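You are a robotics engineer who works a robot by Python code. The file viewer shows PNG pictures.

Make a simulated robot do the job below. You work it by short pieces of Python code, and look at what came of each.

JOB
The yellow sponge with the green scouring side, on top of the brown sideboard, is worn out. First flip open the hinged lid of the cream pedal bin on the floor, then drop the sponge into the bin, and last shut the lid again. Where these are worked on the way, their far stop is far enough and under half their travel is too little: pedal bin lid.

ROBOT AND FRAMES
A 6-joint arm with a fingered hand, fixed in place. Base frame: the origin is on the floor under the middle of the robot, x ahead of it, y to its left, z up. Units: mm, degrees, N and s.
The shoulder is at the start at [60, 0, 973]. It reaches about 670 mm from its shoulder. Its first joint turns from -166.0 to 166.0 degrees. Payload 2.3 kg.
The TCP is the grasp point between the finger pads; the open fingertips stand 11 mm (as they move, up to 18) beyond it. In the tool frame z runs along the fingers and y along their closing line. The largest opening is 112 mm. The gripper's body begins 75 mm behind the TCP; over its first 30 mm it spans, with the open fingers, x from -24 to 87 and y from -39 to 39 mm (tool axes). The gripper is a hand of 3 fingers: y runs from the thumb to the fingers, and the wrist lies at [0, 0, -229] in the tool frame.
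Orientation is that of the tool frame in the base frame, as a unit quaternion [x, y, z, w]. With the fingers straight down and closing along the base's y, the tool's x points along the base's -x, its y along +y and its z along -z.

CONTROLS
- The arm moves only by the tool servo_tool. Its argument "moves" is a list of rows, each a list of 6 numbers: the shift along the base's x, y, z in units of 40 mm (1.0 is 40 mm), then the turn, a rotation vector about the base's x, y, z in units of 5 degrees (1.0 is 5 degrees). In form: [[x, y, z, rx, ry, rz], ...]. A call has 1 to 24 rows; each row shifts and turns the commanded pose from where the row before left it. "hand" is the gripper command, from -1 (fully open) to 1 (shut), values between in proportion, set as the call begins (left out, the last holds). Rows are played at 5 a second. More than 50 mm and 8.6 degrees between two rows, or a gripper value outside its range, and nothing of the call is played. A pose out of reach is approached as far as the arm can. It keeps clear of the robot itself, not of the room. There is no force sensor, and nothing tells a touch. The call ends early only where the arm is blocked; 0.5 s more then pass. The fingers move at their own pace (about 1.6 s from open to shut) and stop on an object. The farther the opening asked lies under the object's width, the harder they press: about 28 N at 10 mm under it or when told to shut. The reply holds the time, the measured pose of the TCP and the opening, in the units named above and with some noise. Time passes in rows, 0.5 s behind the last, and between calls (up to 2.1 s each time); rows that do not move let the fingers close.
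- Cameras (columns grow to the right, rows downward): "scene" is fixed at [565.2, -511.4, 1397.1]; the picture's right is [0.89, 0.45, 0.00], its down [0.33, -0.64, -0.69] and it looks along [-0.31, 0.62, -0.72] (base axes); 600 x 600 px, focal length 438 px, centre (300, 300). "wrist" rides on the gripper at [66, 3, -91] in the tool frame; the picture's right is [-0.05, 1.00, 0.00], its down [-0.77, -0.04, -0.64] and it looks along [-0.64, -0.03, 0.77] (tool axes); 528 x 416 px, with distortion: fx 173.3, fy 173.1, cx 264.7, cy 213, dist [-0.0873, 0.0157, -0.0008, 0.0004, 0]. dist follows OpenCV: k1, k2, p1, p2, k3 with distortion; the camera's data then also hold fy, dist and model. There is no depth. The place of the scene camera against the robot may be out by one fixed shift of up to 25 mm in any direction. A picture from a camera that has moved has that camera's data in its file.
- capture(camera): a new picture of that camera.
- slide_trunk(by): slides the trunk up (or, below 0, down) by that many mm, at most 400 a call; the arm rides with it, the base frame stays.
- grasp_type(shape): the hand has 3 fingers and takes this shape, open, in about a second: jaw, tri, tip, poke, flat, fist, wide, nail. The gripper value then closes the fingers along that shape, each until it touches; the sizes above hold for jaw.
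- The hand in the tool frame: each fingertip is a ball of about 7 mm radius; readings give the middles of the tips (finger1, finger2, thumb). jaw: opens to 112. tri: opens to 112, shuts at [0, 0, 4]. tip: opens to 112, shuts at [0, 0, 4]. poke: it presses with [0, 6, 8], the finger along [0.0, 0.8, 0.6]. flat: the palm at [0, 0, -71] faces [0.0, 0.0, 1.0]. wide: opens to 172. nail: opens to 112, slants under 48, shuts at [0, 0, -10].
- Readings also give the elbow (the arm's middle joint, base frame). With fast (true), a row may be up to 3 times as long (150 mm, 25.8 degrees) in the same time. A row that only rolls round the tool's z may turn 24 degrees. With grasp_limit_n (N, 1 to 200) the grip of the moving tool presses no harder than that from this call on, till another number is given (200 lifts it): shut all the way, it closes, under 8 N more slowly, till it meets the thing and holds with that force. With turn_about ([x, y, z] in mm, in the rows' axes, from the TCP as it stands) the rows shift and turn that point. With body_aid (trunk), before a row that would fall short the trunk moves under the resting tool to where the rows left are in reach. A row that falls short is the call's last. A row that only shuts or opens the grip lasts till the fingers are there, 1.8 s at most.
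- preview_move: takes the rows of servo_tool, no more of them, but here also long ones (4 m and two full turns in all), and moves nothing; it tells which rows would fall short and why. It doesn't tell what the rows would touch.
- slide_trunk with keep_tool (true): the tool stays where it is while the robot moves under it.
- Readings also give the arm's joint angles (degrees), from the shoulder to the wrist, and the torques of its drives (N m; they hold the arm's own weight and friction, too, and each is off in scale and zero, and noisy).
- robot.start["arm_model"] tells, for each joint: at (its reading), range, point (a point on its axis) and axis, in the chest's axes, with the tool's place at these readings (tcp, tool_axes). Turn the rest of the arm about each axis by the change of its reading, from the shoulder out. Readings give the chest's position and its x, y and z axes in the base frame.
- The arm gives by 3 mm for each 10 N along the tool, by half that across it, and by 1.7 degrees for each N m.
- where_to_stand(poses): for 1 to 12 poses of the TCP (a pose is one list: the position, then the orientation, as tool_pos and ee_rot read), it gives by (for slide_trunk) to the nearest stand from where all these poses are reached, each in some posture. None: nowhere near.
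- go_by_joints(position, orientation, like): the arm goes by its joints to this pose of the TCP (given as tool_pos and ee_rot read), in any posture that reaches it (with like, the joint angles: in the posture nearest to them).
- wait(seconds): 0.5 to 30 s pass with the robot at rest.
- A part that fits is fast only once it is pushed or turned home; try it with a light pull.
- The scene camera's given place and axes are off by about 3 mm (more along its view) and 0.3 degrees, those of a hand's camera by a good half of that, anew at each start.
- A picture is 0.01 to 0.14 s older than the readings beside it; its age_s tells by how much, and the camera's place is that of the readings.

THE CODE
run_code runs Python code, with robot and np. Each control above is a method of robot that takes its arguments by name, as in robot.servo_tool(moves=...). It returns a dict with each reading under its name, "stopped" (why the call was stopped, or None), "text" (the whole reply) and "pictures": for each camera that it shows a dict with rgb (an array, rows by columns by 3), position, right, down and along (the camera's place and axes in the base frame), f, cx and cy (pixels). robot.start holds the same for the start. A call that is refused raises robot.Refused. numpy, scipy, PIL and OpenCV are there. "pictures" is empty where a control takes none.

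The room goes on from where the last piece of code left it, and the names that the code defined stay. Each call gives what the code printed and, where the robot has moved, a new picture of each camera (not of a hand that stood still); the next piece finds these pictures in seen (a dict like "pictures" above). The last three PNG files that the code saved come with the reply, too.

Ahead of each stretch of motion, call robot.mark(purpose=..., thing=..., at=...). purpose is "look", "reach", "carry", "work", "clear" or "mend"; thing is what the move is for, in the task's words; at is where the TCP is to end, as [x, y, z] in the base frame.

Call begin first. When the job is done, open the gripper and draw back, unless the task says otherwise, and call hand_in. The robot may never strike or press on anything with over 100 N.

Request:
begin()

```text
The code runs in /workdir/runs/start0.
t: 0.0
tool_pos: [217.0, -148.5, 1024.4]
ee_rot: [0.0, 1.0, -0.001, 0.0]
width: 112.0
shape: jaw
fingertips: [[9.8, 62.3, 4.8], [-9.4, 62.4, 4.8], [0.6, -63.1, 4.3]]
joint angles: [43.2, -5.1, 0.0, 89.8, -39.3, 117.2, -172.5]
joint torques: [0.13, -2.71, 0.25, -2.66, -0.01, -0.02, -0.07]
elbow: [68.0, -4.1, 1205.2]
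trunk travel left (down, up): [-328.0, 262.0]
chest position: [-1.2, 1.5, 971.8]
chest axes: [[1.0, -0.0002, 0.0009], [0.0002, 1.0, -0.0008], [-0.0009, 0.0008, 1.0]]
at 0 s; pictures: scene, wrist
```

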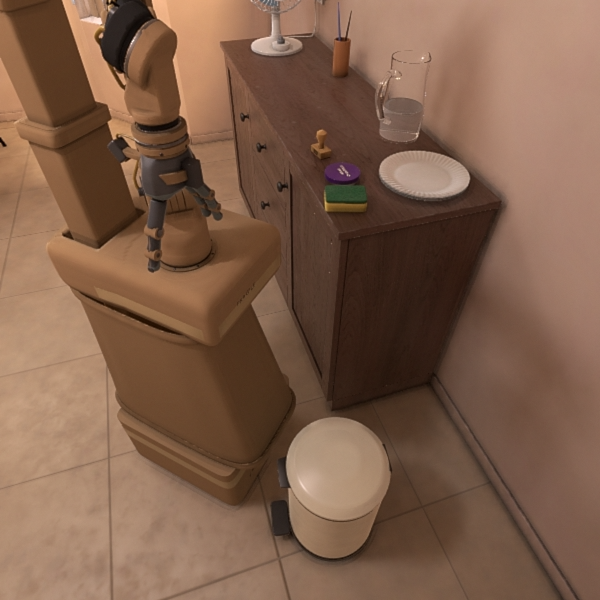

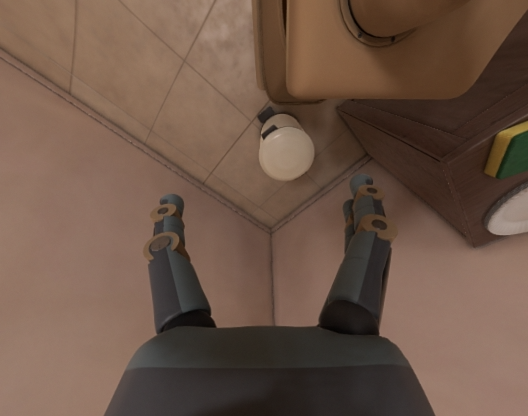

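```python
import numpy as np, json
from PIL import Image
s=robot.start
for k,v in s.items():
    if k!='pictures': print(k,':',v)
for c,p in s['pictures'].items():
    print(c,{k:(v if k!='rgb' else v.shape) for k,v in p.items()})
def crop(rgb,box,scale,name):
    im=Image.fromarray(rgb).crop(box); im=im.resize((im.width*scale,im.height*scale),Image.BICUBIC); im.save(name)
crop(s['pictures']['scene']['rgb'],(240,390,420,580),5,'a.png')
crop(s['pictures']['scene']['rgb'],(280,110,480,260),5,'b.png')
crop(s['pictures']['wrist']['rgb'],(230,80,350,200),8,'c.png')
```

```text
stopped : None
text : t: 0.0
tool_pos: [217.0, -148.5, 1024.4]
ee_rot: [0.0, 1.0, -0.001, 0.0]
width: 112.0
shape: jaw
fingertips: [[9.8, 62.3, 4.8], [-9.4, 62.4, 4.8], [0.6, -63.1, 4.3]]
joint angles: [43.2, -5.1, 0.0, 89.8, -39.3, 117.2, -172.5]
joint torques: [0.13, -2.71, 0.25, -2.66, -0.01, -0.02, -0.07]
elbow: [68.0, -4.1, 1205.2]
trunk travel left (down, up): [-328.0, 262.0]
chest position: [-1.2, 1.5, 971.8]
chest axes: [[1.0, -0.0002, 0.0009], [0.0002, 1.0, -0.0008], [-0.0009, 0.0008, 1.0]]
t : 0.0
tool_pos : [217.0, -148.5, 1024.4]
ee_rot : [0.0, 1.0, -0.001, 0.0]
width : 112.0
shape : jaw
fingertips : [[9.8, 62.3, 4.8], [-9.4, 62.4, 4.8], [0.6, -63.1, 4.3]]
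joint angles : [43.2, -5.1, 0.0, 89.8, -39.3, 117.2, -172.5]
joint torques : [0.13, -2.71, 0.25, -2.66, -0.01, -0.02, -0.07]
elbow : [68.0, -4.1, 1205.2]
trunk travel left (down, up) : [-328.0, 262.0]
chest position : [-1.2, 1.5, 971.8]
chest axes : [[1.0, -0.0002, 0.0009], [0.0002, 1.0, -0.0008], [-0.0009, 0.0008, 1.0]]
arm_model : {'at': [43.18, -5.07, 0.0, 89.76, -39.34, 117.17, -172.45], 'range': [[-164.0, 164.0], [-84.0, 118.0], [0.0, 0.0], [2.0, 147.0], [-164.0, 164.0], [-164.0, 164.0], [-172.0, 172.0]], 'point': [[60.8, -0.7, -141.2], [60.9, -0.8, 0.0], [56.5, 3.3, 68.4], [68.1, -7.6, 230.6], [115.2, -51.8, 266.6], [219.5, -149.6, 279.8], [219.5, -149.6, 209.8]], 'axis': [[-0.0009, 0.0008, -1.0], [0.6842, 0.7293, 0.0], [0.0, 0.0, 0.0], [0.6842, 0.7293, 0.0], [0.7262, -0.6814, 0.0913], [0.858, 0.1133, -0.5009], [-0.0009, 0.0004, -1.0]], 'slides': [False, False, False, False, False, False, False], 'tcp': [219.3, -149.6, 51.0], 'tool_axes': [[-1.0, 0.0007, 0.001], [0.0007, 1.0, 0.0004], [-0.0009, 0.0004, -1.0]]}
scene {'position': array([ 565.2, -511.4, 1397.1]), 'right': array([0.8924, 0.4513, 0.    ]), 'down': array([ 0.3252, -0.6431, -0.6933]), 'along': array([-0.3129,  0.6187, -0.7206]), 'f': 438.4, 'cx': 300.0, 'cy': 300.0, 'age_s': 0.069, 'rgb': (600, 600, 3)}
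wrist {'position': array([ 150.8, -144.6, 1115. ]), 'right': array([ 0.0466,  0.9989, -0.0011]), 'down': array([ 0.7708, -0.0352,  0.6361]), 'along': array([ 0.6353, -0.0305, -0.7716]), 'f': 173.3, 'cx': 264.7, 'cy': 213.0, 'fy': 173.1, 'dist': array([-0.0873,  0.0157, -0.0008,  0.0004,  0.    ]), 'model': 'radial', 'age_s': 0.048, 'rgb': (416, 528, 3)}
at 0 s; pictures: a.png, b.png, c.png
```

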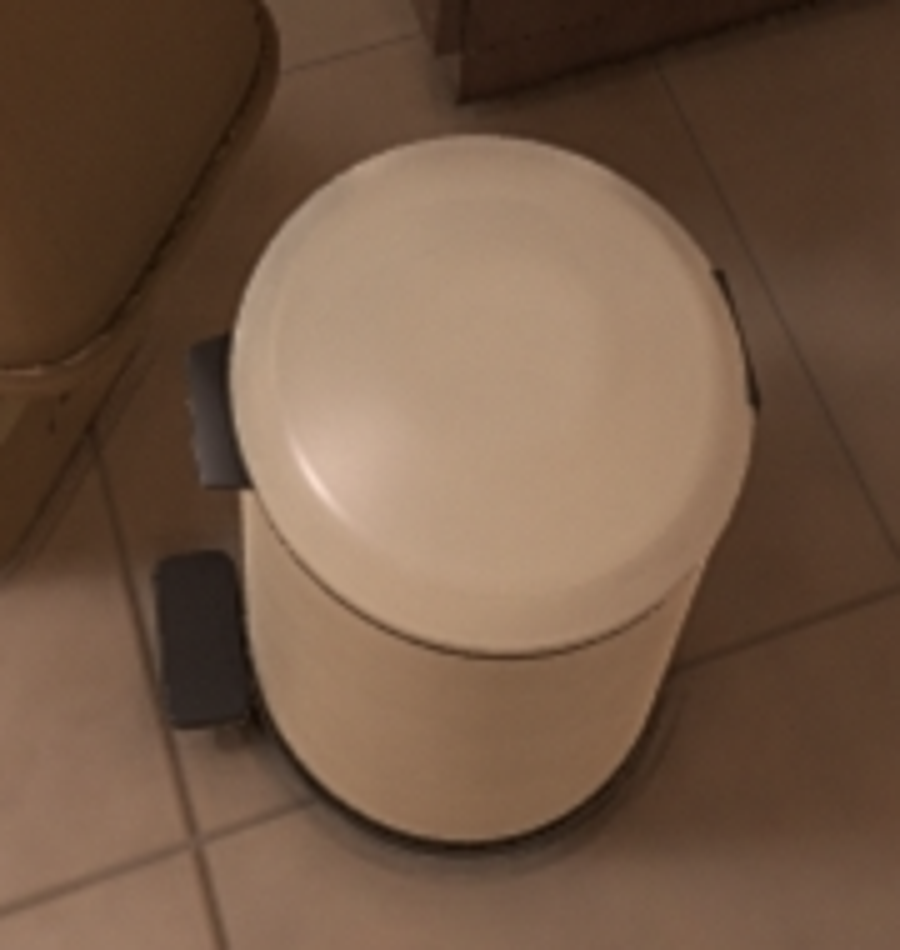

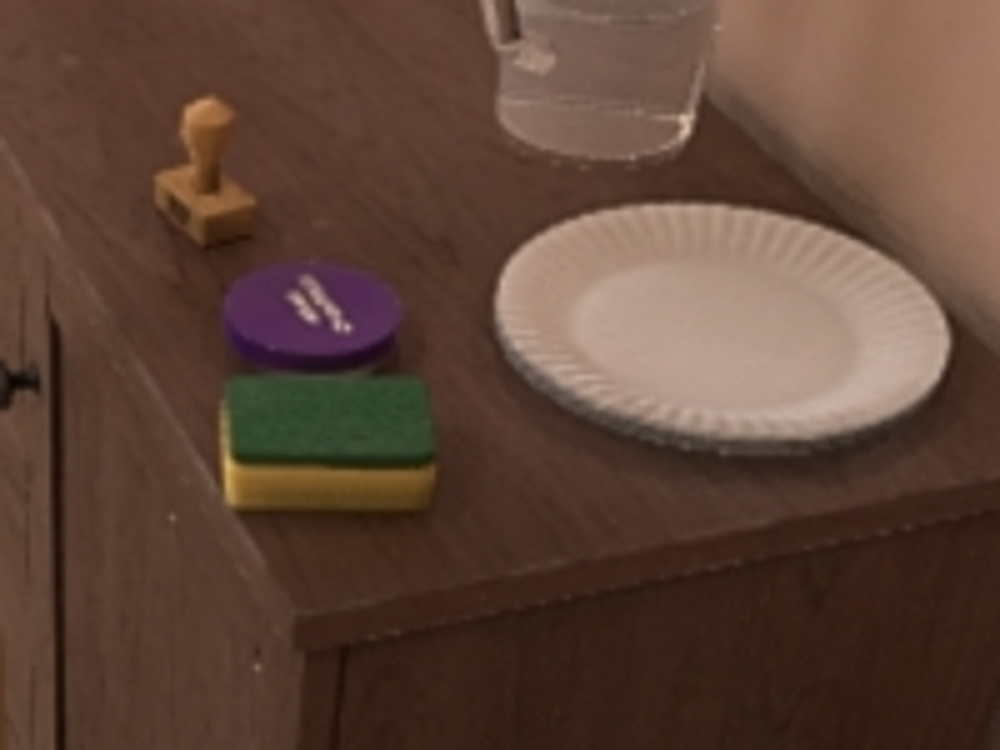

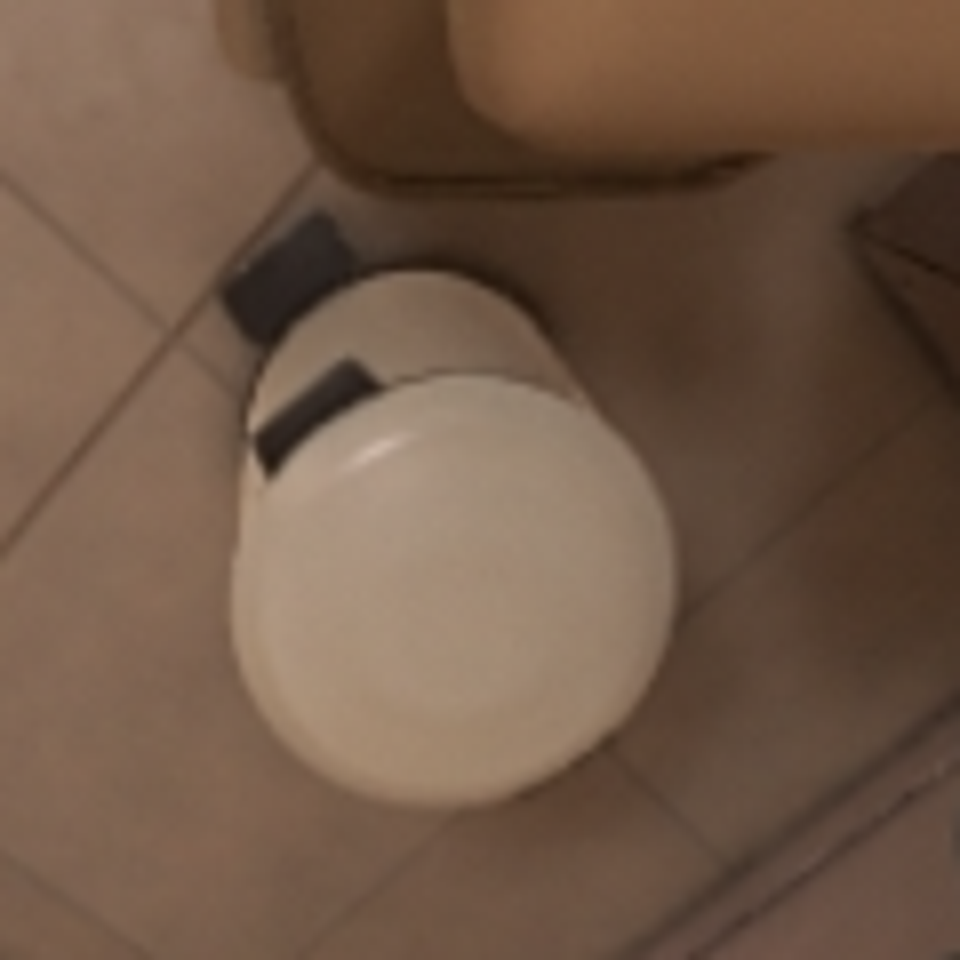

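```python
import cv2
from scipy.spatial.transform import Rotation as Rot
from scipy.optimize import least_squares
np.set_printoptions(precision=1,suppress=True)
def ray(p,u,v):
    if 'dist' in p:
        K=np.array([[p['f'],0,p['cx']],[0,p['fy'],p['cy']],[0,0,1]])
        x,y=cv2.undistortPointsIter(np.array([[[u,v]]],float),K,np.array(p['dist'],float),None,None,(3,100,1e-9))[0,0]
    else:
        x=(u-p['cx'])/p['f'];y=(v-p['cy'])/p['f']
    d=x*np.array(p['right'])+y*np.array(p['down'])+np.array(p['along'])
    return np.array(p['position'],float),d/np.linalg.norm(d)
def proj(p,X):
    X=np.atleast_2d(X)-p['position']
    x=X@p['right'];y=X@p['down'];z=X@p['along']
    x=x/z;y=y/z
    if 'dist' in p:
        k1,k2,p1,p2,k3=p['dist'];r2=x*x+y*y;f=1+k1*r2+k2*r2*r2+k3*r2**3
        xd=x*f+2*p1*x*y+p2*(r2+2*x*x);yd=y*f+p1*(r2+2*y*y)+2*p2*x*y
        return np.c_[p['f']*xd+p['cx'],p['fy']*yd+p['cy']]
    return np.c_[p['f']*x+p['cx'],p['f']*y+p['cy']]
def onz(p,u,v,z):
    o,d=ray(p,u,v);return o+d*(z-o[2])/d[2]
def tri(*rays):
    A=np.zeros((3,3));b=np.zeros(3)
    for o,d in rays:
        M=np.eye(3)-np.outer(d,d);A+=M;b+=M@o
    X=np.linalg.solve(A,b)
    return X,[float(np.round(np.linalg.norm(np.cross(X-o,d)),1)) for o,d in rays]
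S0=s['pictures']['scene'];W0=s['pictures']['wrist']
sa=lambda x,y:(240+x/5-.5,390+y/5-.5)
sb=lambda x,y:(280+x/5-.5,110+y/5-.5)
wc=lambda x,y:(230+x/8-.5,80+y/8-.5)
print('tab c1',tri(ray(S0,*sa(190,347)),ray(W0,*wc(353,358))))
print('tab c2',tri(ray(S0,*sa(202,485)),ray(W0,*wc(252,437))))
print('lid centre',tri(ray(S0,*sa(492,395)),ray(W0,*wc(455,590))))
print('pedal c1',tri(ray(S0,*sa(155,555)),ray(W0,*wc(322,210))))
print('pedal c2',tri(ray(S0,*sa(172,728)),ray(W0,*wc(218,285))))
print('sideboard foot',tri(ray(S0,*sa(460,102)),ray(W0,*wc(848,228))))
print('tile',tri(ray(S0,*sa(197,846)),ray(W0,*wc(172,337))), onz(S0,*sa(197,846),0),onz(W0,*wc(172,337),0))
crop(W0['rgb'],(408,90,528,270),6,'a.png')
crop(S0['rgb'],(30,0,330,300),3,'b.png')
crop(S0['rgb'],(30,250,330,550),3,'c.png')
```

```text
tab c1 (array([ 309.2, -119.8,  355.6]), [3.7, 3.7])
tab c2 (array([ 346.1, -173.9,  352.3]), [4.5, 4.5])
lid centre (array([446.1, -61. , 321.5]), [3.2, 3.2])
pedal c1 (array([ 277.5, -127.9,   55.2]), [3.8, 3.8])
pedal c2 (array([ 326.2, -200.6,   28.4]), [1.8, 1.8])
sideboard foot (array([306.5, 247.5,  12.7]), [0.5, 0.5])
tile (array([ 364. , -239.6,   -2.2]), [3.1, 3.1]) [ 362.4 -242.4    0. ] [ 365.6 -237.1    0. ]
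at 0 s; pictures: a.png, b.png, c.png
```

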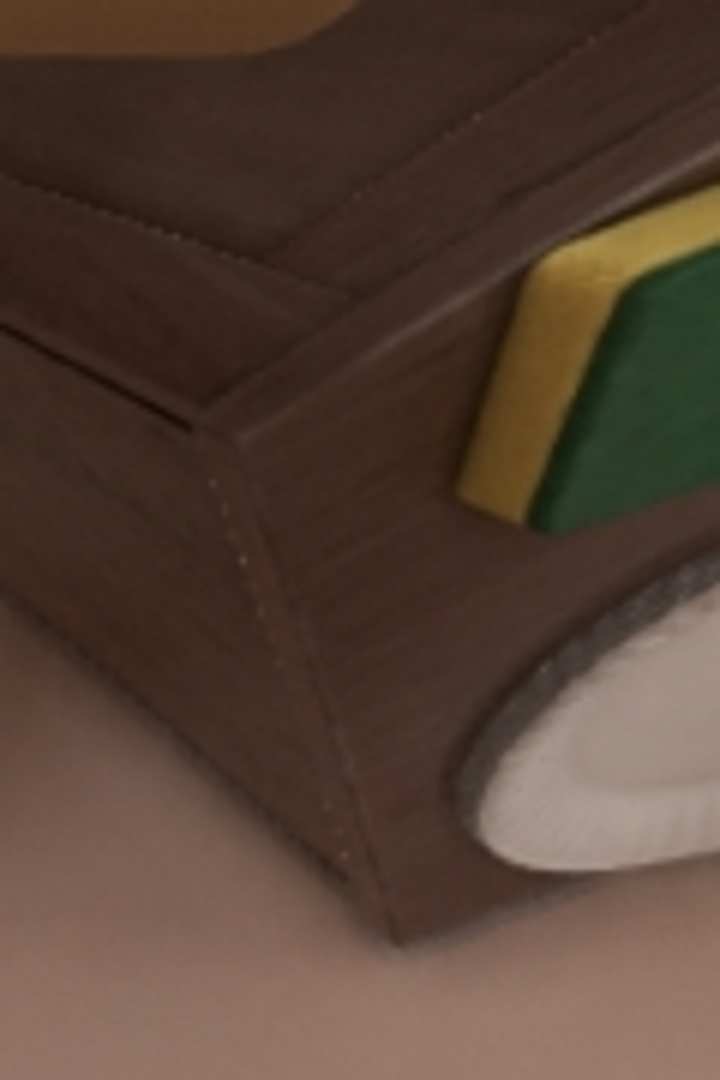

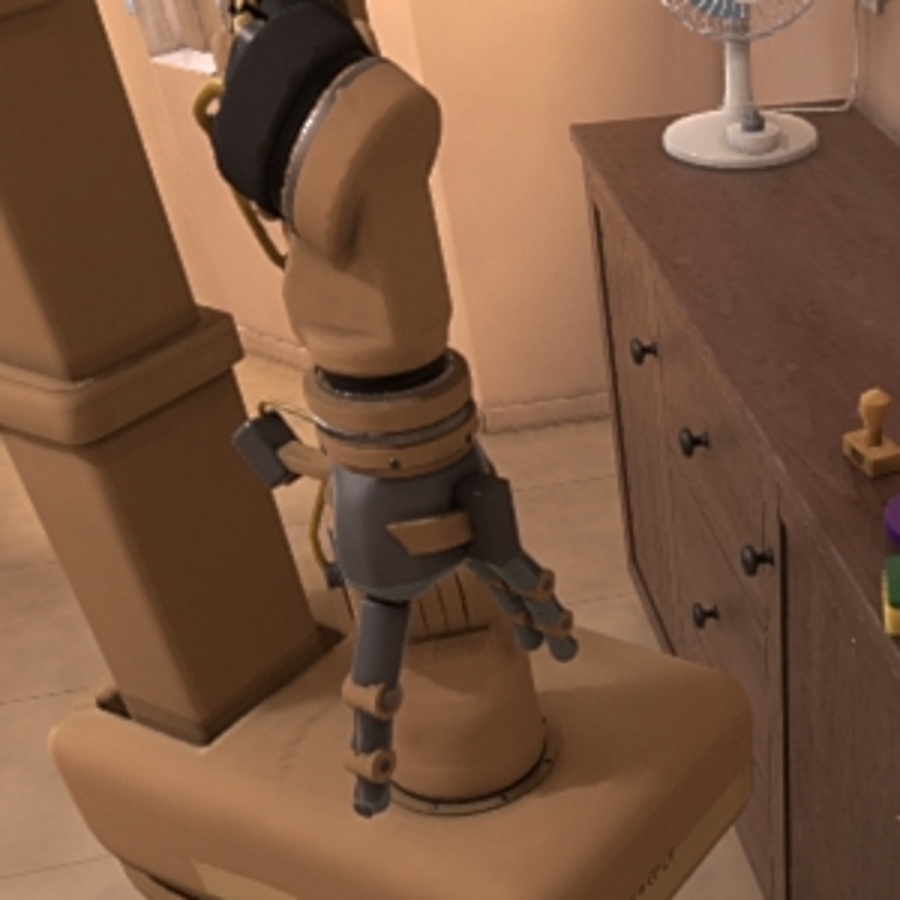

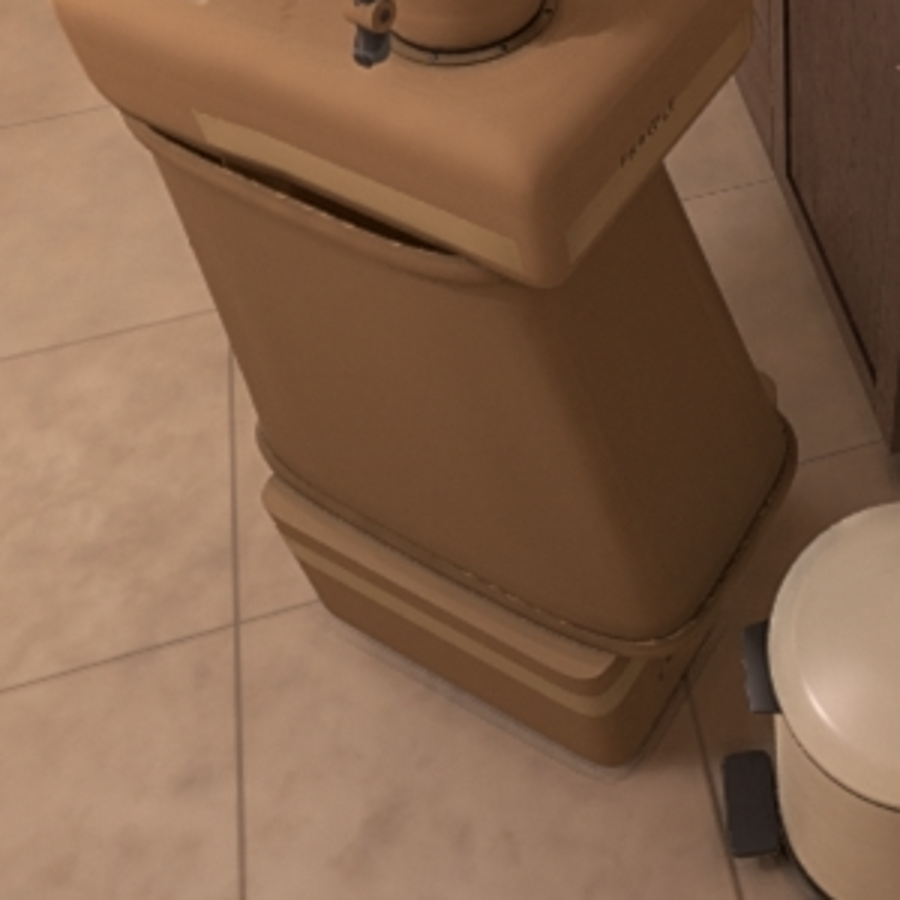

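```python
def Rof(r): return Rot.from_quat(r['ee_rot']).as_matrix()
def tips(r): return np.array(r['tool_pos'])+np.array(r['fingertips'])@Rof(r).T
T=tips(s);print(T);print(proj(S0,T));print('wrist',proj(W0,T))
from PIL import ImageDraw
def overlay(p,pts,box,scale,name,lines=(),gain=1.0):
    rgb=np.clip(p['rgb'].astype(float)*gain,0,255).astype(np.uint8)
    im=Image.fromarray(rgb).crop(box); im=im.resize((int(im.width*scale),int(im.height*scale)),Image.BICUBIC)
    d=ImageDraw.Draw(im)
    f=lambda P:(proj(p,P)+.5-np.array(box[:2]))*scale
    if len(pts):
        for u,v in f(np.array(pts)): d.ellipse([u-3,v-3,u+3,v+3],outline=(0,255,0))
    for L in lines: d.line([tuple(q) for q in f(np.array(L))],fill=(0,255,255))
    im.save(name)
overlay(S0,T,(130,180,240,290),8,'a.png',gain=1.4)
wd=lambda x,y:(408+x/6-.5,90+y/6-.5)
print('sb corner',tri(ray(S0,*sb(298,620)),ray(W0,*wd(240,440))))
print('sb corner low',tri(ray(S0,*sb(298,650)),ray(W0,*wd(200,415))))
print('sb back corner',tri(ray(S0,501,203),ray(W0,*wd(398,945))))
print('sponge top near right',tri(ray(S0,*sb(437,460)),ray(W0,*wd(552,535))))
print('sponge top near left',tri(ray(S0,*sb(232,460)),ray(W0,*wd(635,285))))
print('sponge bot near right',tri(ray(S0,*sb(432,510)),ray(W0,*wd(457,495))))
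print('sponge bot near left',tri(ray(S0,*sb(230,510)),ray(W0,*wd(535,262))))
overlay(W0,T,(130,140,430,300),3,'b.png',gain=1.4)
```

```text
[[ 207.2  -86.2 1019.5]
 [ 226.4  -86.1 1019.5]
 [ 216.4 -211.6 1020.2]]
[[213.6 213.3]
 [224.5 216.7]
 [163.7 265.2]]
wrist [[360.2 182.7]
 [352.4 206.5]
 [172.5 202.3]]
sb corner (array([292.5, 218.9, 803.6]), [0.5, 0.5])
sb corner low (array([292.3, 221.8, 783.8]), [0.4, 0.4])
sb back corner (array([590.9, 519. , 794.3]), [0.9, 0.9])
sponge top near right (array([315.6, 320.1, 833.1]), [0.3, 0.3])
sponge top near left (array([235.2, 270.2, 836.6]), [1.3, 1.3])
sponge bot near right (array([315.9, 320.9, 803.5]), [1.3, 1.3])
sponge bot near left (array([235. , 271.6, 809.8]), [0.4, 0.4])
at 0 s; pictures: a.png, b.png
```

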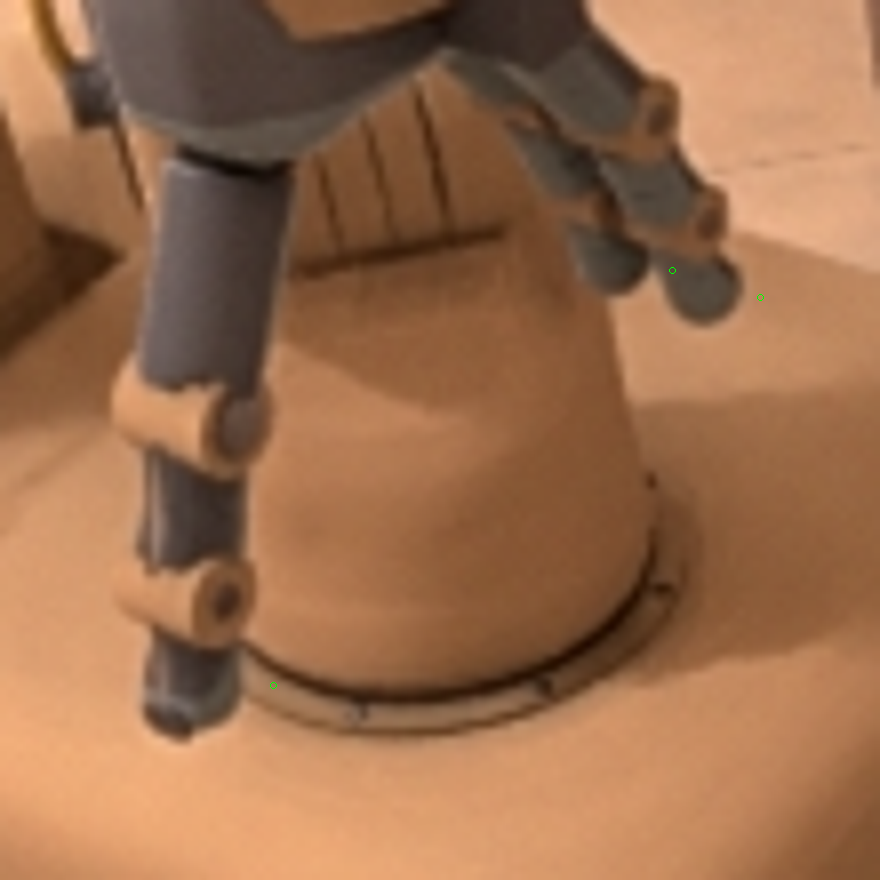

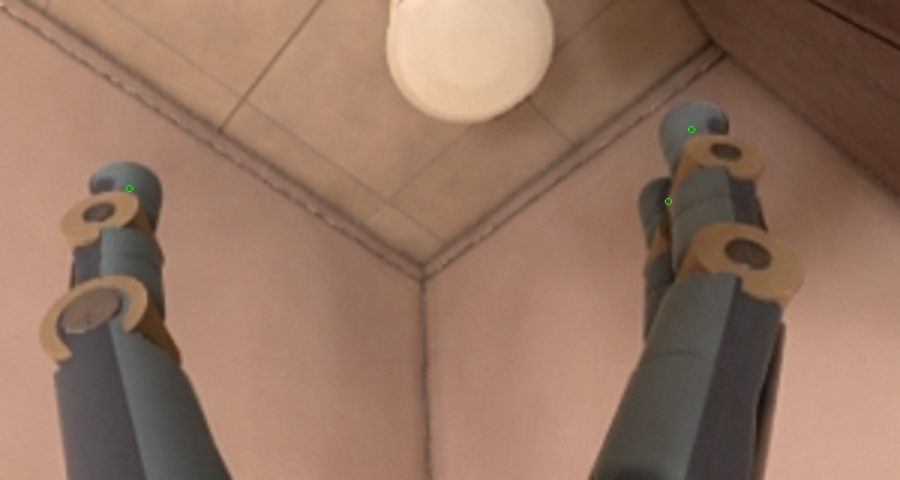

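```python
ft=np.array([[130+612/8-.5,180+262/8-.5],[130+703/8-.5,180+288/8-.5],[130+190/8-.5,180+692/8-.5]])
pairs={'tab1':(sa(190,347),wc(353,358)),'tab2':(sa(202,485),wc(252,437)),'ped1':(sa(155,555),wc(322,210)),'ped2':(sa(172,728),wc(218,285)),
'foot':(sa(460,102),wc(848,228)),'tile':(sa(197,846),wc(172,337)),'sbc':(sb(298,620),wd(240,440)),'sbl':(sb(298,650),wd(200,415)),'sbb':((501,203),wd(398,945)),
'sp1':(sb(437,460),wd(552,535)),'sp2':(sb(232,460),wd(635,285)),'sp3':(sb(432,510),wd(457,495)),'sp4':(sb(230,510),wd(535,262))}
def adj(p,dp,dr):
    q=dict(p);R=Rot.from_rotvec(np.radians(dr)).as_matrix()
    q['position']=np.array(p['position'])+dp
    for k in('right','down','along'):q[k]=R@np.array(p[k])
    return q
def res(x):
    S=adj(S0,x[:3],x[3:6]);W=adj(W0,x[6:9],x[9:12])
    r=list((proj(S,T)-ft).ravel()/.7)
    for k,(a,b) in pairs.items():
        X,_=tri(ray(S,*a),ray(W,*b))
        if k in('tile','foot'): r.append(X[2]/5)
        r+=list((proj(S,X)[0]-a)/.7)+list((proj(W,X)[0]-b)/.5)
    r+=list(x[:3]/14)+list(x[3:6]/.25)+list(x[6:9]/1.5)+list(x[9:12]/.25)
    return np.array(r)
o=least_squares(res,np.zeros(12));print(np.round(o.x,2).tolist(),o.cost)
cal=o.x.copy()
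S=adj(S0,cal[:3],cal[3:6]);W=adj(W0,cal[6:9],cal[9:12])
print(proj(S,T)-ft)
for k,(a,b) in pairs.items(): print(k,tri(ray(S,*a),ray(W,*b)))
```

```text
[3.83, 14.29, -6.2, -0.19, -0.08, 0.13, 1.09, 0.81, -0.79, 0.08, 0.02, -0.1] 11.086713596144941
[[ 0.   0.2]
 [-0.3  0.4]
 [ 0.6 -0.4]]
tab1 (array([ 312.7, -115. ,  353.4]), [0.2, 0.2])
tab2 (array([ 349.5, -169. ,  351.1]), [0.3, 0.3])
ped1 (array([ 280.9, -122.8,   51.3]), [0.1, 0.1])
ped2 (array([ 329.5, -195.5,   25.7]), [2.1, 2.1])
foot (array([309.9, 254. ,   4.8]), [1.4, 1.4])
tile (array([ 367.3, -234.6,   -4.4]), [1.0, 1.0])
sbc (array([296.8, 226.8, 797.6]), [0.3, 0.3])
sbl (array([296.5, 229.8, 777.5]), [0.7, 0.7])
sbb (array([592.7, 518.1, 793.8]), [2.0, 2.0])
sp1 (array([319.8, 327. , 828.2]), [1.2, 1.2])
sp2 (array([238.8, 280.1, 829.5]), [0.6, 0.6])
sp3 (array([320. , 328.1, 798.3]), [0.7, 0.7])
sp4 (array([238.6, 281.5, 802.4]), [0.1, 0.1])
at 0 s; pictures: none, as the robot has not moved
```

```python
lidS=[sa(*q) for q in [(480,133),(400,145),(330,183),(270,245),(236,320),(229,385),(243,460),(575,150),(650,192),(708,258),(745,350),(754,420),(740,500)]]
seamS=[sa(*q) for q in [(270,520),(310,572),(370,620),(440,649),(510,657),(580,647),(640,620)]]
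lidW=[wc(*q) for q in [(470,374),(540,385),(590,412),(650,472),(678,565),(662,665),(605,745),(530,794),(450,808),(370,793),(290,740),(245,670),(231,600)]]
footS=[sa(*q) for q in [(275,730),(320,795),(390,842),(470,856),(550,838),(620,785),(660,720)]]
def fitc(sets,x0):
    def r(x):
        out=[]
        for p,P in sets:
            for u,v in P:
                X=onz(p,u,v,x[2]);out.append(np.hypot(*(X[:2]-x[:2]))-x[3])
        return out
    o=least_squares(r,x0);return o.x,np.array(o.fun)
print(fitc([(S,lidS),(W,lidW)],[440,-60,330,115]))
print(fitc([(S,lidS+seamS),(W,lidW)],[440,-60,330,115]))
P=np.array([onz(S,*q,0) for q in footS]);o=least_squares(lambda x:np.hypot(*(P[:,:2]-x[:2]).T)-x[2],[440,-60,110]);print(o.x,o.fun)
for z in (320,330,340,350):
    print(z,'tab',onz(S,*sa(190,347),z),onz(S,*sa(202,485),z),onz(S,*sa(228,335),z),onz(S,*sa(250,488),z),'hinge',onz(S,*sa(722,270),z),onz(S,*sa(760,405),z))
    print('   W',onz(W,*wc(353,358),z),onz(W,*wc(252,437),z),onz(W,*wc(385,390),z),onz(W,*wc(270,478),z))
overlay(S,[],(265,440,315,500),16,'a.png',gain=1.8)
overlay(W,[],(250,105,300,150),18,'b.png',gain=1.8)
overlay(S,[],(360,420,410,490),14,'c.png',gain=1.8)
```

```text
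(array([448.1, -59.3, 355. , 125.5]), array([ 0.4,  0.2, -1.2, -0.5,  0.6,  1.1,  1.1,  1.1,  1.2, -0.2, -1.6,
       -0. ,  1.7,  0.3,  0. , -1.3, -0.8, -1.4,  0. ,  0.6,  2. ,  0.2,
       -1.9, -2.5, -0.6,  1.5]))
(array([448.7, -59.7, 352.1, 126.5]), array([ 1.5,  1.2, -0.4, -0.2,  0.4,  0.4, -0.1,  1.9,  1.8, -0.2, -2.3,
       -1.2,  0. ,  0.3,  0.7,  1.5,  1.7,  1.3,  1.2,  0.7, -0.8, -0.9,
       -2. , -1.1, -1.5,  0.2,  0.8,  2.2,  0.1, -2.3, -3.3, -1.7,  0.2]))
[449.7 -56.8 126.9] [-0.8  0.6  0.9 -0.2 -0.6 -0.6  0.8]
320 tab [ 304.6 -102.5  320. ] [ 342.7 -159.5  320. ] [318.6 -88.4 320. ] [ 363.9 -150.3  320. ] hinge [528.9  57.2 320. ] [569.1  -0.9 320. ]
   W [ 319.6 -113.9  320. ] [ 357.8 -169.8  320. ] [336.6 -97.  320. ] [ 380.3 -161.1  320. ]
330 tab [ 307.  -106.2  330. ] [ 344.8 -162.7  330. ] [320.9 -92.2 330. ] [ 365.9 -153.5  330. ] hinge [529.3  52.1 330. ] [569.1  -5.6 330. ]
   W [ 317.5 -114.3  330. ] [ 355.2 -169.5  330. ] [334.3 -97.6 330. ] [ 377.4 -160.9  330. ]
340 tab [ 309.5 -109.9  340. ] [ 346.9 -165.8  340. ] [323.3 -96.  340. ] [ 367.8 -156.8  340. ] hinge [529.6  46.9 340. ] [569.1 -10.2 340. ]
   W [ 315.4 -114.6  340. ] [ 352.6 -169.1  340. ] [332.  -98.2 340. ] [ 374.6 -160.7  340. ]
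350 tab [ 312.  -113.6  350. ] [ 349.1 -169.   350. ] [325.6 -99.8 350. ] [ 369.7 -160.   350. ] hinge [530.   41.7 350. ] [569.1 -14.8 350. ]
   W [ 313.3 -115.   350. ] [ 350.  -168.8  350. ] [329.6 -98.8 350. ] [ 371.7 -160.5  350. ]
at 0 s; pictures: a.png, b.png, c.png
```

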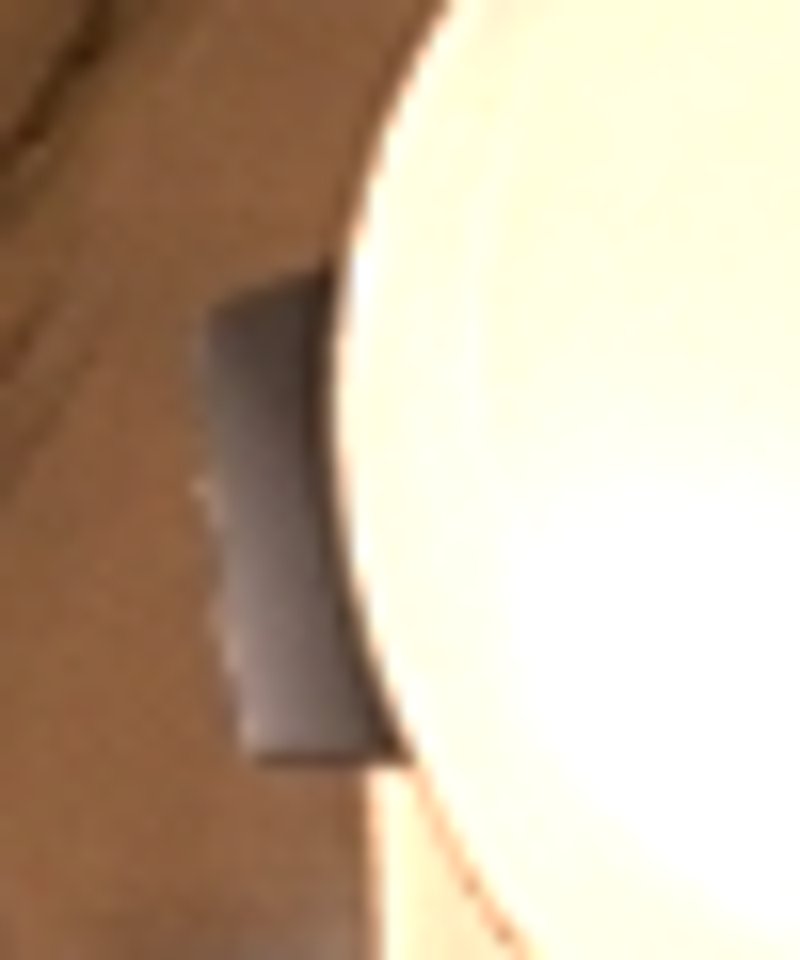

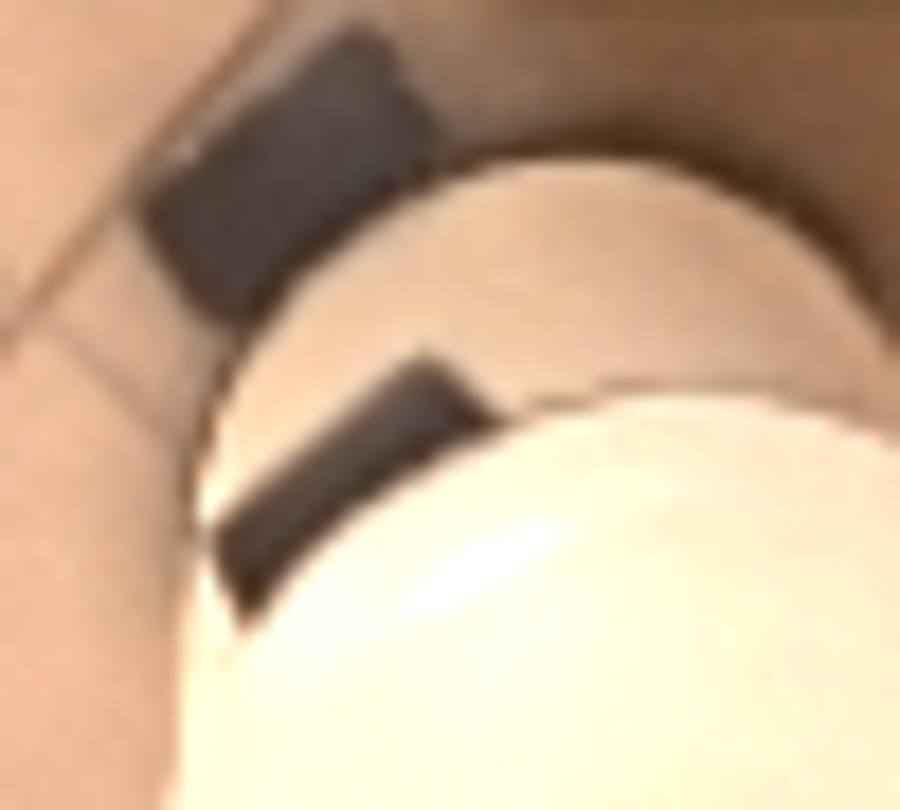

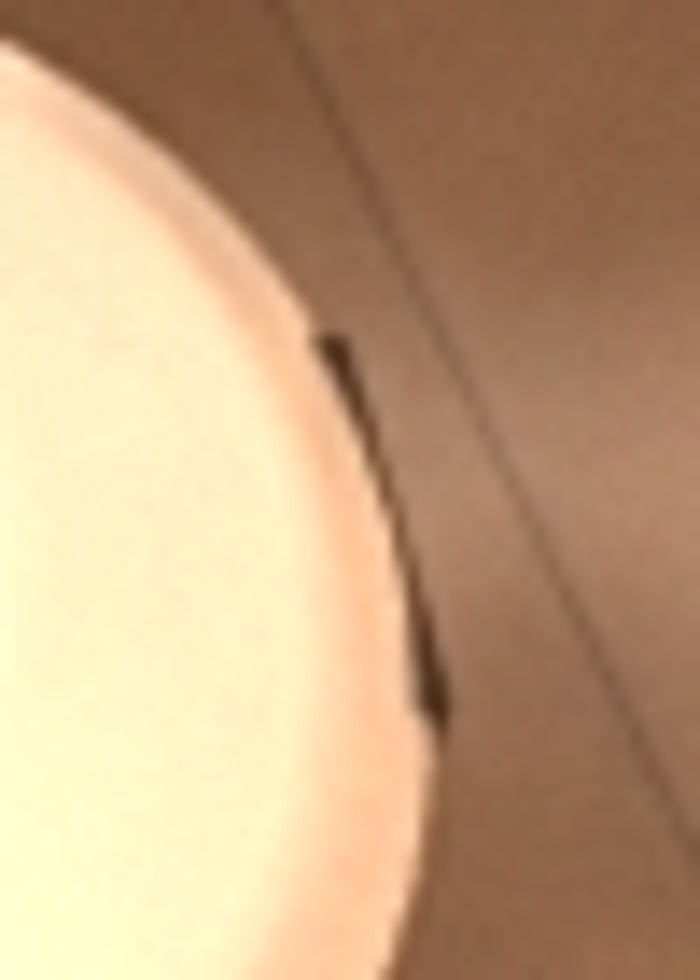

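```python
am=s['arm_model']
AX=np.array(am['axis']);PT=np.array(am['point']);AT=np.array(am['at']);RG=np.array(am['range'])
IDX=[0,1,3,4,5,6]
TA=np.array(am['tool_axes']).T
def fk(q,chest,full=False):
    R=np.eye(3);t=np.zeros(3);pts=[]
    for i in IDX:
        pts.append(R@PT[i]+t+chest)
        Ri=Rot.from_rotvec(AX[i]/np.linalg.norm(AX[i])*np.radians(q[i]-AT[i])).as_matrix()
        t=R@(PT[i]-Ri@PT[i])+t;R=R@Ri
    p=R@np.array(am['tcp'])+t+chest
    return (p,R@TA,pts) if full else (p,R@TA)
def ik(p,R,chest,q0):
    def r(x):
        q=np.zeros(7);q[IDX]=x;pp,RR=fk(q,chest)
        return np.r_[pp-p,Rot.from_matrix(RR@R.T).as_rotvec()*200]
    o=least_squares(r,np.clip(np.array(q0)[IDX],RG[IDX,0]+.01,RG[IDX,1]-.01),bounds=(RG[IDX,0],RG[IDX,1]))
    q=np.zeros(7);q[IDX]=o.x;return q,np.linalg.norm(o.fun)
CH0=np.array(s['chest position']);print(fk(s['joint angles'],CH0))
sc=lambda x,y:(30+x/3-.5,250+y/3-.5)
print('carriage corner low',tri(ray(S,*sc(550,287)),ray(W,288,97)))
print('carriage left corner',tri(ray(S,*sc(750,40)),ray(W,462,95)))
print('skirt corner',tri(ray(S,*sc(665,652)),ray(W,*wc(350,185))))
print('skirt corner left',tri(ray(S,*sc(795,460)),ray(W,*wc(720,180))))
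print('base floor',onz(S,*sc(615,768),0),onz(S,*sc(330,610),0))
for z in (700,750,800):print(z,onz(S,*sc(550,287),z),onz(S,*sc(750,40),z),onz(S,*sc(100,100),z),onz(W,288,97,z),onz(W,462,95,z))
overlay(W,[],(230,0,528,130),3,'a.png',gain=1.5)
```

```text
(array([ 218. , -147.8, 1022.8]), array([[-1.,  0., -0.],
       [ 0.,  1.,  0.],
       [ 0.,  0., -1.]]))
carriage corner low (array([ 183.4, -103.3,  716.7]), [4.6, 4.6])
carriage left corner (array([182. , 180.8, 746.5]), [34.7, 34.7])
skirt corner (array([ 240.1, -118.5,  247.5]), [9.2, 9.2])
skirt corner left (array([249.9,  90.8, 253.3]), [1.7, 1.7])
base floor [ 179.7 -170.7    0. ] [-189.4 -172.6    0. ]
700 [171.6 -97.8 700. ] [170.9 177.7 700. ] [-233.7 -104.4  700. ] [187.5 -97.7 700. ] [186.4 277.6 700. ]
750 [ 200.3 -126.7  750. ] [199.8 128.9 750. ] [-175.6 -132.8  750. ] [ 183.2 -103.3  750. ] [182.3 226.7 750. ]
800 [ 229.1 -155.6  800. ] [228.6  80.1 800. ] [-117.5 -161.2  800. ] [ 178.9 -108.8  800. ] [178.1 175.9 800. ]
at 0 s; pictures: a.png
```

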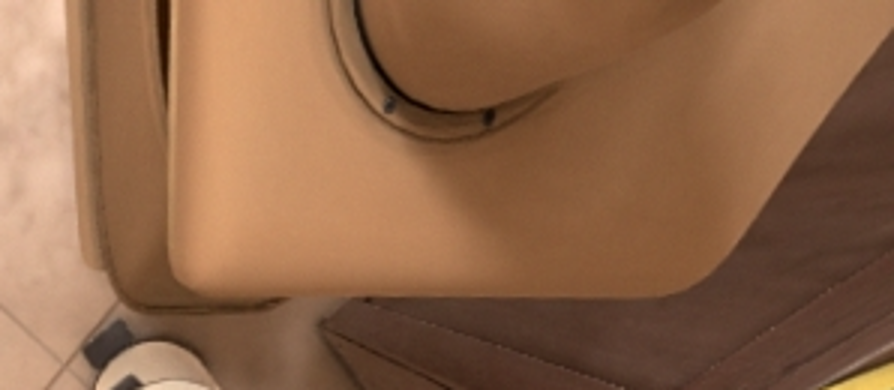

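```python
C=np.array([448.7,-59.,0]);az=35.0
U=np.array([np.cos(np.radians(az)),np.sin(np.radians(az)),0]);Z=np.array([0,0,1.]);V=np.cross(Z,U)
H=C+128*U+350*Z
def arc(phi,r,n=0):
    f=np.radians(phi);return H+r*(-np.cos(f)*U+np.sin(f)*Z)+n*(np.sin(f)*U+np.cos(f)*Z)
def Rtool(theta,opt='B',yaw=0):
    t=np.radians(theta);u=Rot.from_euler('z',yaw,degrees=True).apply(U)
    z=np.cos(t)*u-np.sin(t)*Z;y=np.sin(t)*u+np.cos(t)*Z
    if opt=='B':y=-y
    return np.c_[np.cross(y,z),y,z]
def pose(p,R):return [float(x) for x in p]+[float(x) for x in Rot.from_matrix(R).as_quat()]
for opt in 'AB':
  for th0,th1 in((15,45),(30,50),(45,50),(45,60)):
    P=[pose(arc(f,262),Rtool(th0+(th1-th0)*f/105,opt)) for f in(0,20,45,70,90,105)]
    r=robot.where_to_stand(poses=P);print(opt,th0,th1,r['text'])
```

```text
A 15 45 by: None
A 30 50 by: None
A 45 50 by: None
A 45 60 by: None
B 15 45 by: None
B 30 50 by: None
B 45 50 by: None
B 45 60 by: None
at 0 s; pictures: scene, wrist
```

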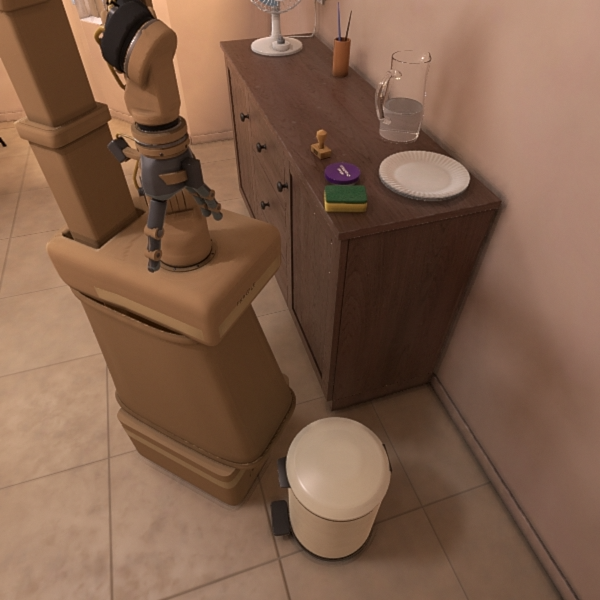

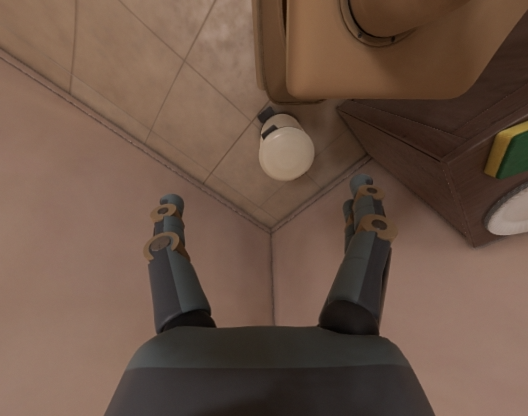

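```python
rng=np.random.default_rng(0)
def allik(p,R,chest,n=60):
    out=[]
    for k in range(n):
        q0=rng.uniform(RG[:,0],RG[:,1]+1e-9);q,e=ik(p,R,chest,q0)
        if e<.5 and not any(np.abs(q-o).max()<2 for o in out):out.append(q)
    return out
for opt in 'AB':
  for tr in(-200,-300):
    for f,th in((0,30),(45,40),(105,50)):
        print(opt,tr,f,th,[q[IDX].round().astype(int).tolist() for q in allik(arc(f,262),Rtool(th,opt),CH0+[0,0,tr],30)])
```

```text
A -200 0 30 [[65, 110, 59, -85, -74, 33], [65, 110, 59, 54, 74, 172]]
A -200 45 40 [[44, 54, 114, -75, -57, 31]]
A -200 105 50 [[4, 68, 44, 25, 48, -75], [4, 68, 44, -130, -48, 130]]
A -300 0 30 [[65, 82, 93, -82, -72, 25], [65, 82, 94, 58, 72, 165]]
A -300 45 40 [[44, 32, 118, -89, -60, 55], [44, 32, 118, 59, 60, -157]]
A -300 105 50 [[4, 65, 23, 7, 73, -66], [4, 65, 23, -132, -73, 155]]
B -200 0 30 [[65, 110, 59, 53, 74, -8], [65, 110, 59, -86, -74, -147]]
B -200 45 40 [[44, 54, 114, 75, 57, 1], [44, 54, 114, -75, -57, -149]]
B -200 105 50 [[4, 68, 45, 25, 48, 105], [4, 68, 44, -129, -48, -50]]
B -300 0 30 [[65, 82, 93, -82, -72, -155], [65, 82, 94, 58, 72, -15]]
B -300 45 40 [[44, 32, 118, 60, 60, 23], [44, 32, 118, -89, -60, -125]]
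B -300 105 50 [[4, 65, 23, -132, -73, -26], [4, 65, 24, 7, 72, 114], [4, 72, 8, -131, -82, -18]]
at 0 s; pictures: none, as the robot has not moved
```

```python
for opt in 'AB':
  for f,ths in((0,(15,30,45,60,75,90)),(45,(15,30,45,60,90)),(90,(15,30,45,60,75)),(105,(15,30,45,60))):
    print(opt,f,[(th,robot.where_to_stand(poses=[pose(arc(f,262),Rtool(th,opt))])['text']) for th in ths])
```

```text
A 0 [(15, 'by: -300.0'), (30, 'by: -300.0'), (45, 'by: -300.0'), (60, 'by: -200.0'), (75, 'by: -200.0'), (90, 'by: -300.0')]
A 45 [(15, 'by: -200.0'), (30, 'by: -100.0'), (45, 'by: -100.0'), (60, 'by: -100.0'), (90, 'by: -200.0')]
A 90 [(15, 'by: -200.0'), (30, 'by: -200.0'), (45, 'by: -200.0'), (60, 'by: -100.0'), (75, 'by: None')]
A 105 [(15, 'by: -300.0'), (30, 'by: -200.0'), (45, 'by: -200.0'), (60, 'by: None')]
B 0 [(15, 'by: -300.0'), (30, 'by: -300.0'), (45, 'by: -300.0'), (60, 'by: -200.0'), (75, 'by: -200.0'), (90, 'by: -300.0')]
B 45 [(15, 'by: -200.0'), (30, 'by: -100.0'), (45, 'by: -100.0'), (60, 'by: -100.0'), (90, 'by: -200.0')]
B 90 [(15, 'by: -200.0'), (30, 'by: -200.0'), (45, 'by: -200.0'), (60, 'by: -100.0'), (75, 'by: None')]
B 105 [(15, 'by: -300.0'), (30, 'by: -200.0'), (45, 'by: -200.0'), (60, 'by: None')]
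at 0 s; pictures: scene, wrist
```

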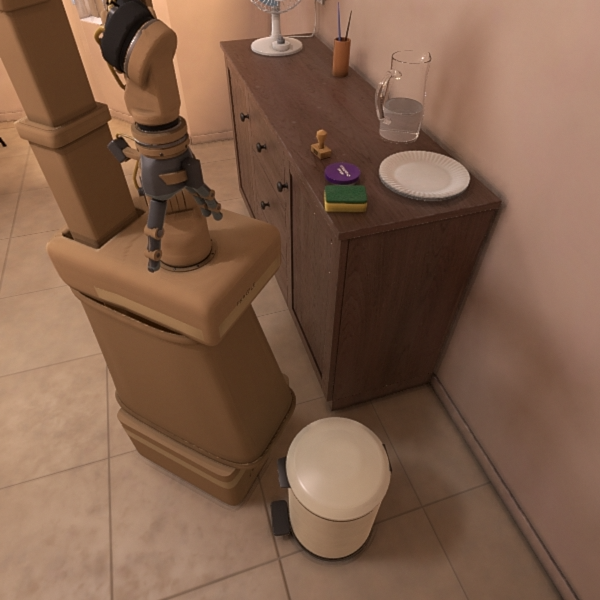

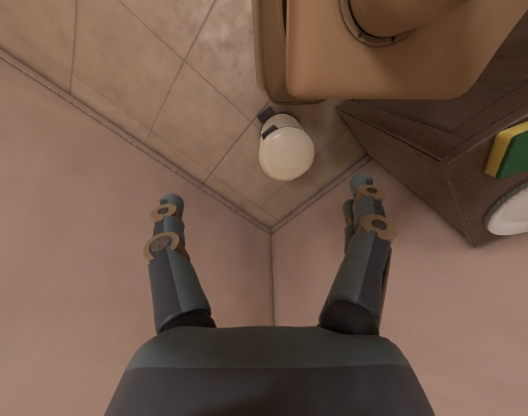

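```python
p0=pose(arc(0,262),Rtool(30,'B'))
for f in (20,45,70,90,100,110):
    print(f,[(th,robot.where_to_stand(poses=[p0,pose(arc(f,262),Rtool(th,'B'))])['text'][4:]) for th in (20,30,40,45,50,55)])
for tr in(-250,-280,-300):
  for f,th in((0,30),(90,45),(100,40),(100,45),(110,35),(110,40),(110,45)):
    q,e=ik(arc(f,262),Rtool(th,'B'),CH0+[0,0,tr],[20,60,0,60,30,70,60]);print(tr,f,th,q.round(),round(e,1))
for z in (815,825,835):print('tin',z,onz(S,*sb(312,312),z),onz(S,*sb(223,315),z),onz(S,*sb(402,312),z),onz(S,*sb(312,352),z))
print('sponge top',[onz(S,*sb(*q),829) for q in((230,460),(437,460),(424,376),(226,378))])
```

```text
20 [(20, '-300.0'), (30, '-300.0'), (40, '-300.0'), (45, '-300.0'), (50, '-300.0'), (55, '-300.0')]
45 [(20, '-300.0'), (30, '-300.0'), (40, '-300.0'), (45, '-300.0'), (50, '-300.0'), (55, '-300.0')]
70 [(20, '-300.0'), (30, '-300.0'), (40, '-300.0'), (45, '-300.0'), (50, '-300.0'), (55, '-300.0')]
90 [(20, '-300.0'), (30, '-300.0'), (40, '-300.0'), (45, '-300.0'), (50, '-300.0'), (55, '-300.0')]
100 [(20, '-300.0'), (30, '-300.0'), (40, '-300.0'), (45, '-300.0'), (50, '-200.0'), (55, 'None')]
110 [(20, '-300.0'), (30, '-300.0'), (40, 'None'), (45, 'None'), (50, 'None'), (55, 'None')]
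-250 0 30 [ 65.  95.   0.  79.  57.  72. -14.] 0.0
-250 90 45 [12. 43.  0. 81. 48. 43. 78.] 0.0
-250 100 40 [ 9. 51.  0. 71. 54. 42. 78.] 0.0
-250 100 45 [ 8. 52.  0. 64. 38. 45. 92.] 0.0
-250 110 35 [ 6. 62.  0. 57. 59. 41. 78.] 0.0
-250 110 40 [ 5. 64.  0. 49. 42. 44. 94.] 0.0
-250 110 45 [  4.  68.   0.  36.  25.  52. 107.] 0.0
-280 0 30 [ 65.  87.   0.  88.  58.  72. -15.] 0.0
-280 90 45 [12. 40.  0. 79. 41. 47. 85.] 0.0
-280 100 40 [ 9. 48.  0. 69. 47. 45. 85.] 0.0
-280 100 45 [ 8. 50.  0. 61. 32. 49. 97.] 0.0
-280 110 35 [ 6. 58.  0. 56. 52. 43. 85.] 0.0
-280 110 40 [ 5. 61.  0. 46. 36. 48. 99.] 0.0
-280 110 45 [  4.  67.   0.  30.  19.  59. 111.] 0.0
-300 0 30 [ 65.  82.   0.  94.  58.  72. -15.] 0.0
-300 90 45 [12. 38.  0. 76. 36. 50. 89.] 0.0
-300 100 40 [ 9. 46.  0. 67. 42. 47. 89.] 0.0
-300 100 45 [  8.  48.   0.  58.  28.  53. 101.] 0.0
-300 110 35 [ 6. 56.  0. 54. 47. 45. 89.] 0.0
-300 110 40 [  5.  60.   0.  44.  31.  51. 103.] 0.0
-300 110 45 [  4.  70.   0.  19.  13.  68. 114.] 0.0
tin 815 [211.1 439.  815. ] [172.3 416.1 815. ] [251.6 459.6 815. ] [226.  404.2 815. ]
tin 825 [217.3 422.8 825. ] [179.2 400.2 825. ] [257.1 443.  825. ] [232.  388.6 825. ]
tin 835 [223.5 406.5 835. ] [186.1 384.4 835. ] [262.6 426.3 835. ] [237.9 372.9 835. ]
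sponge top [array([237.4, 281.4, 829. ]), array([320.7, 323.7, 829. ]), array([290. , 386.7, 829. ]), array([207.2, 342.7, 829. ])]
at 0 s; pictures: scene, wrist
```

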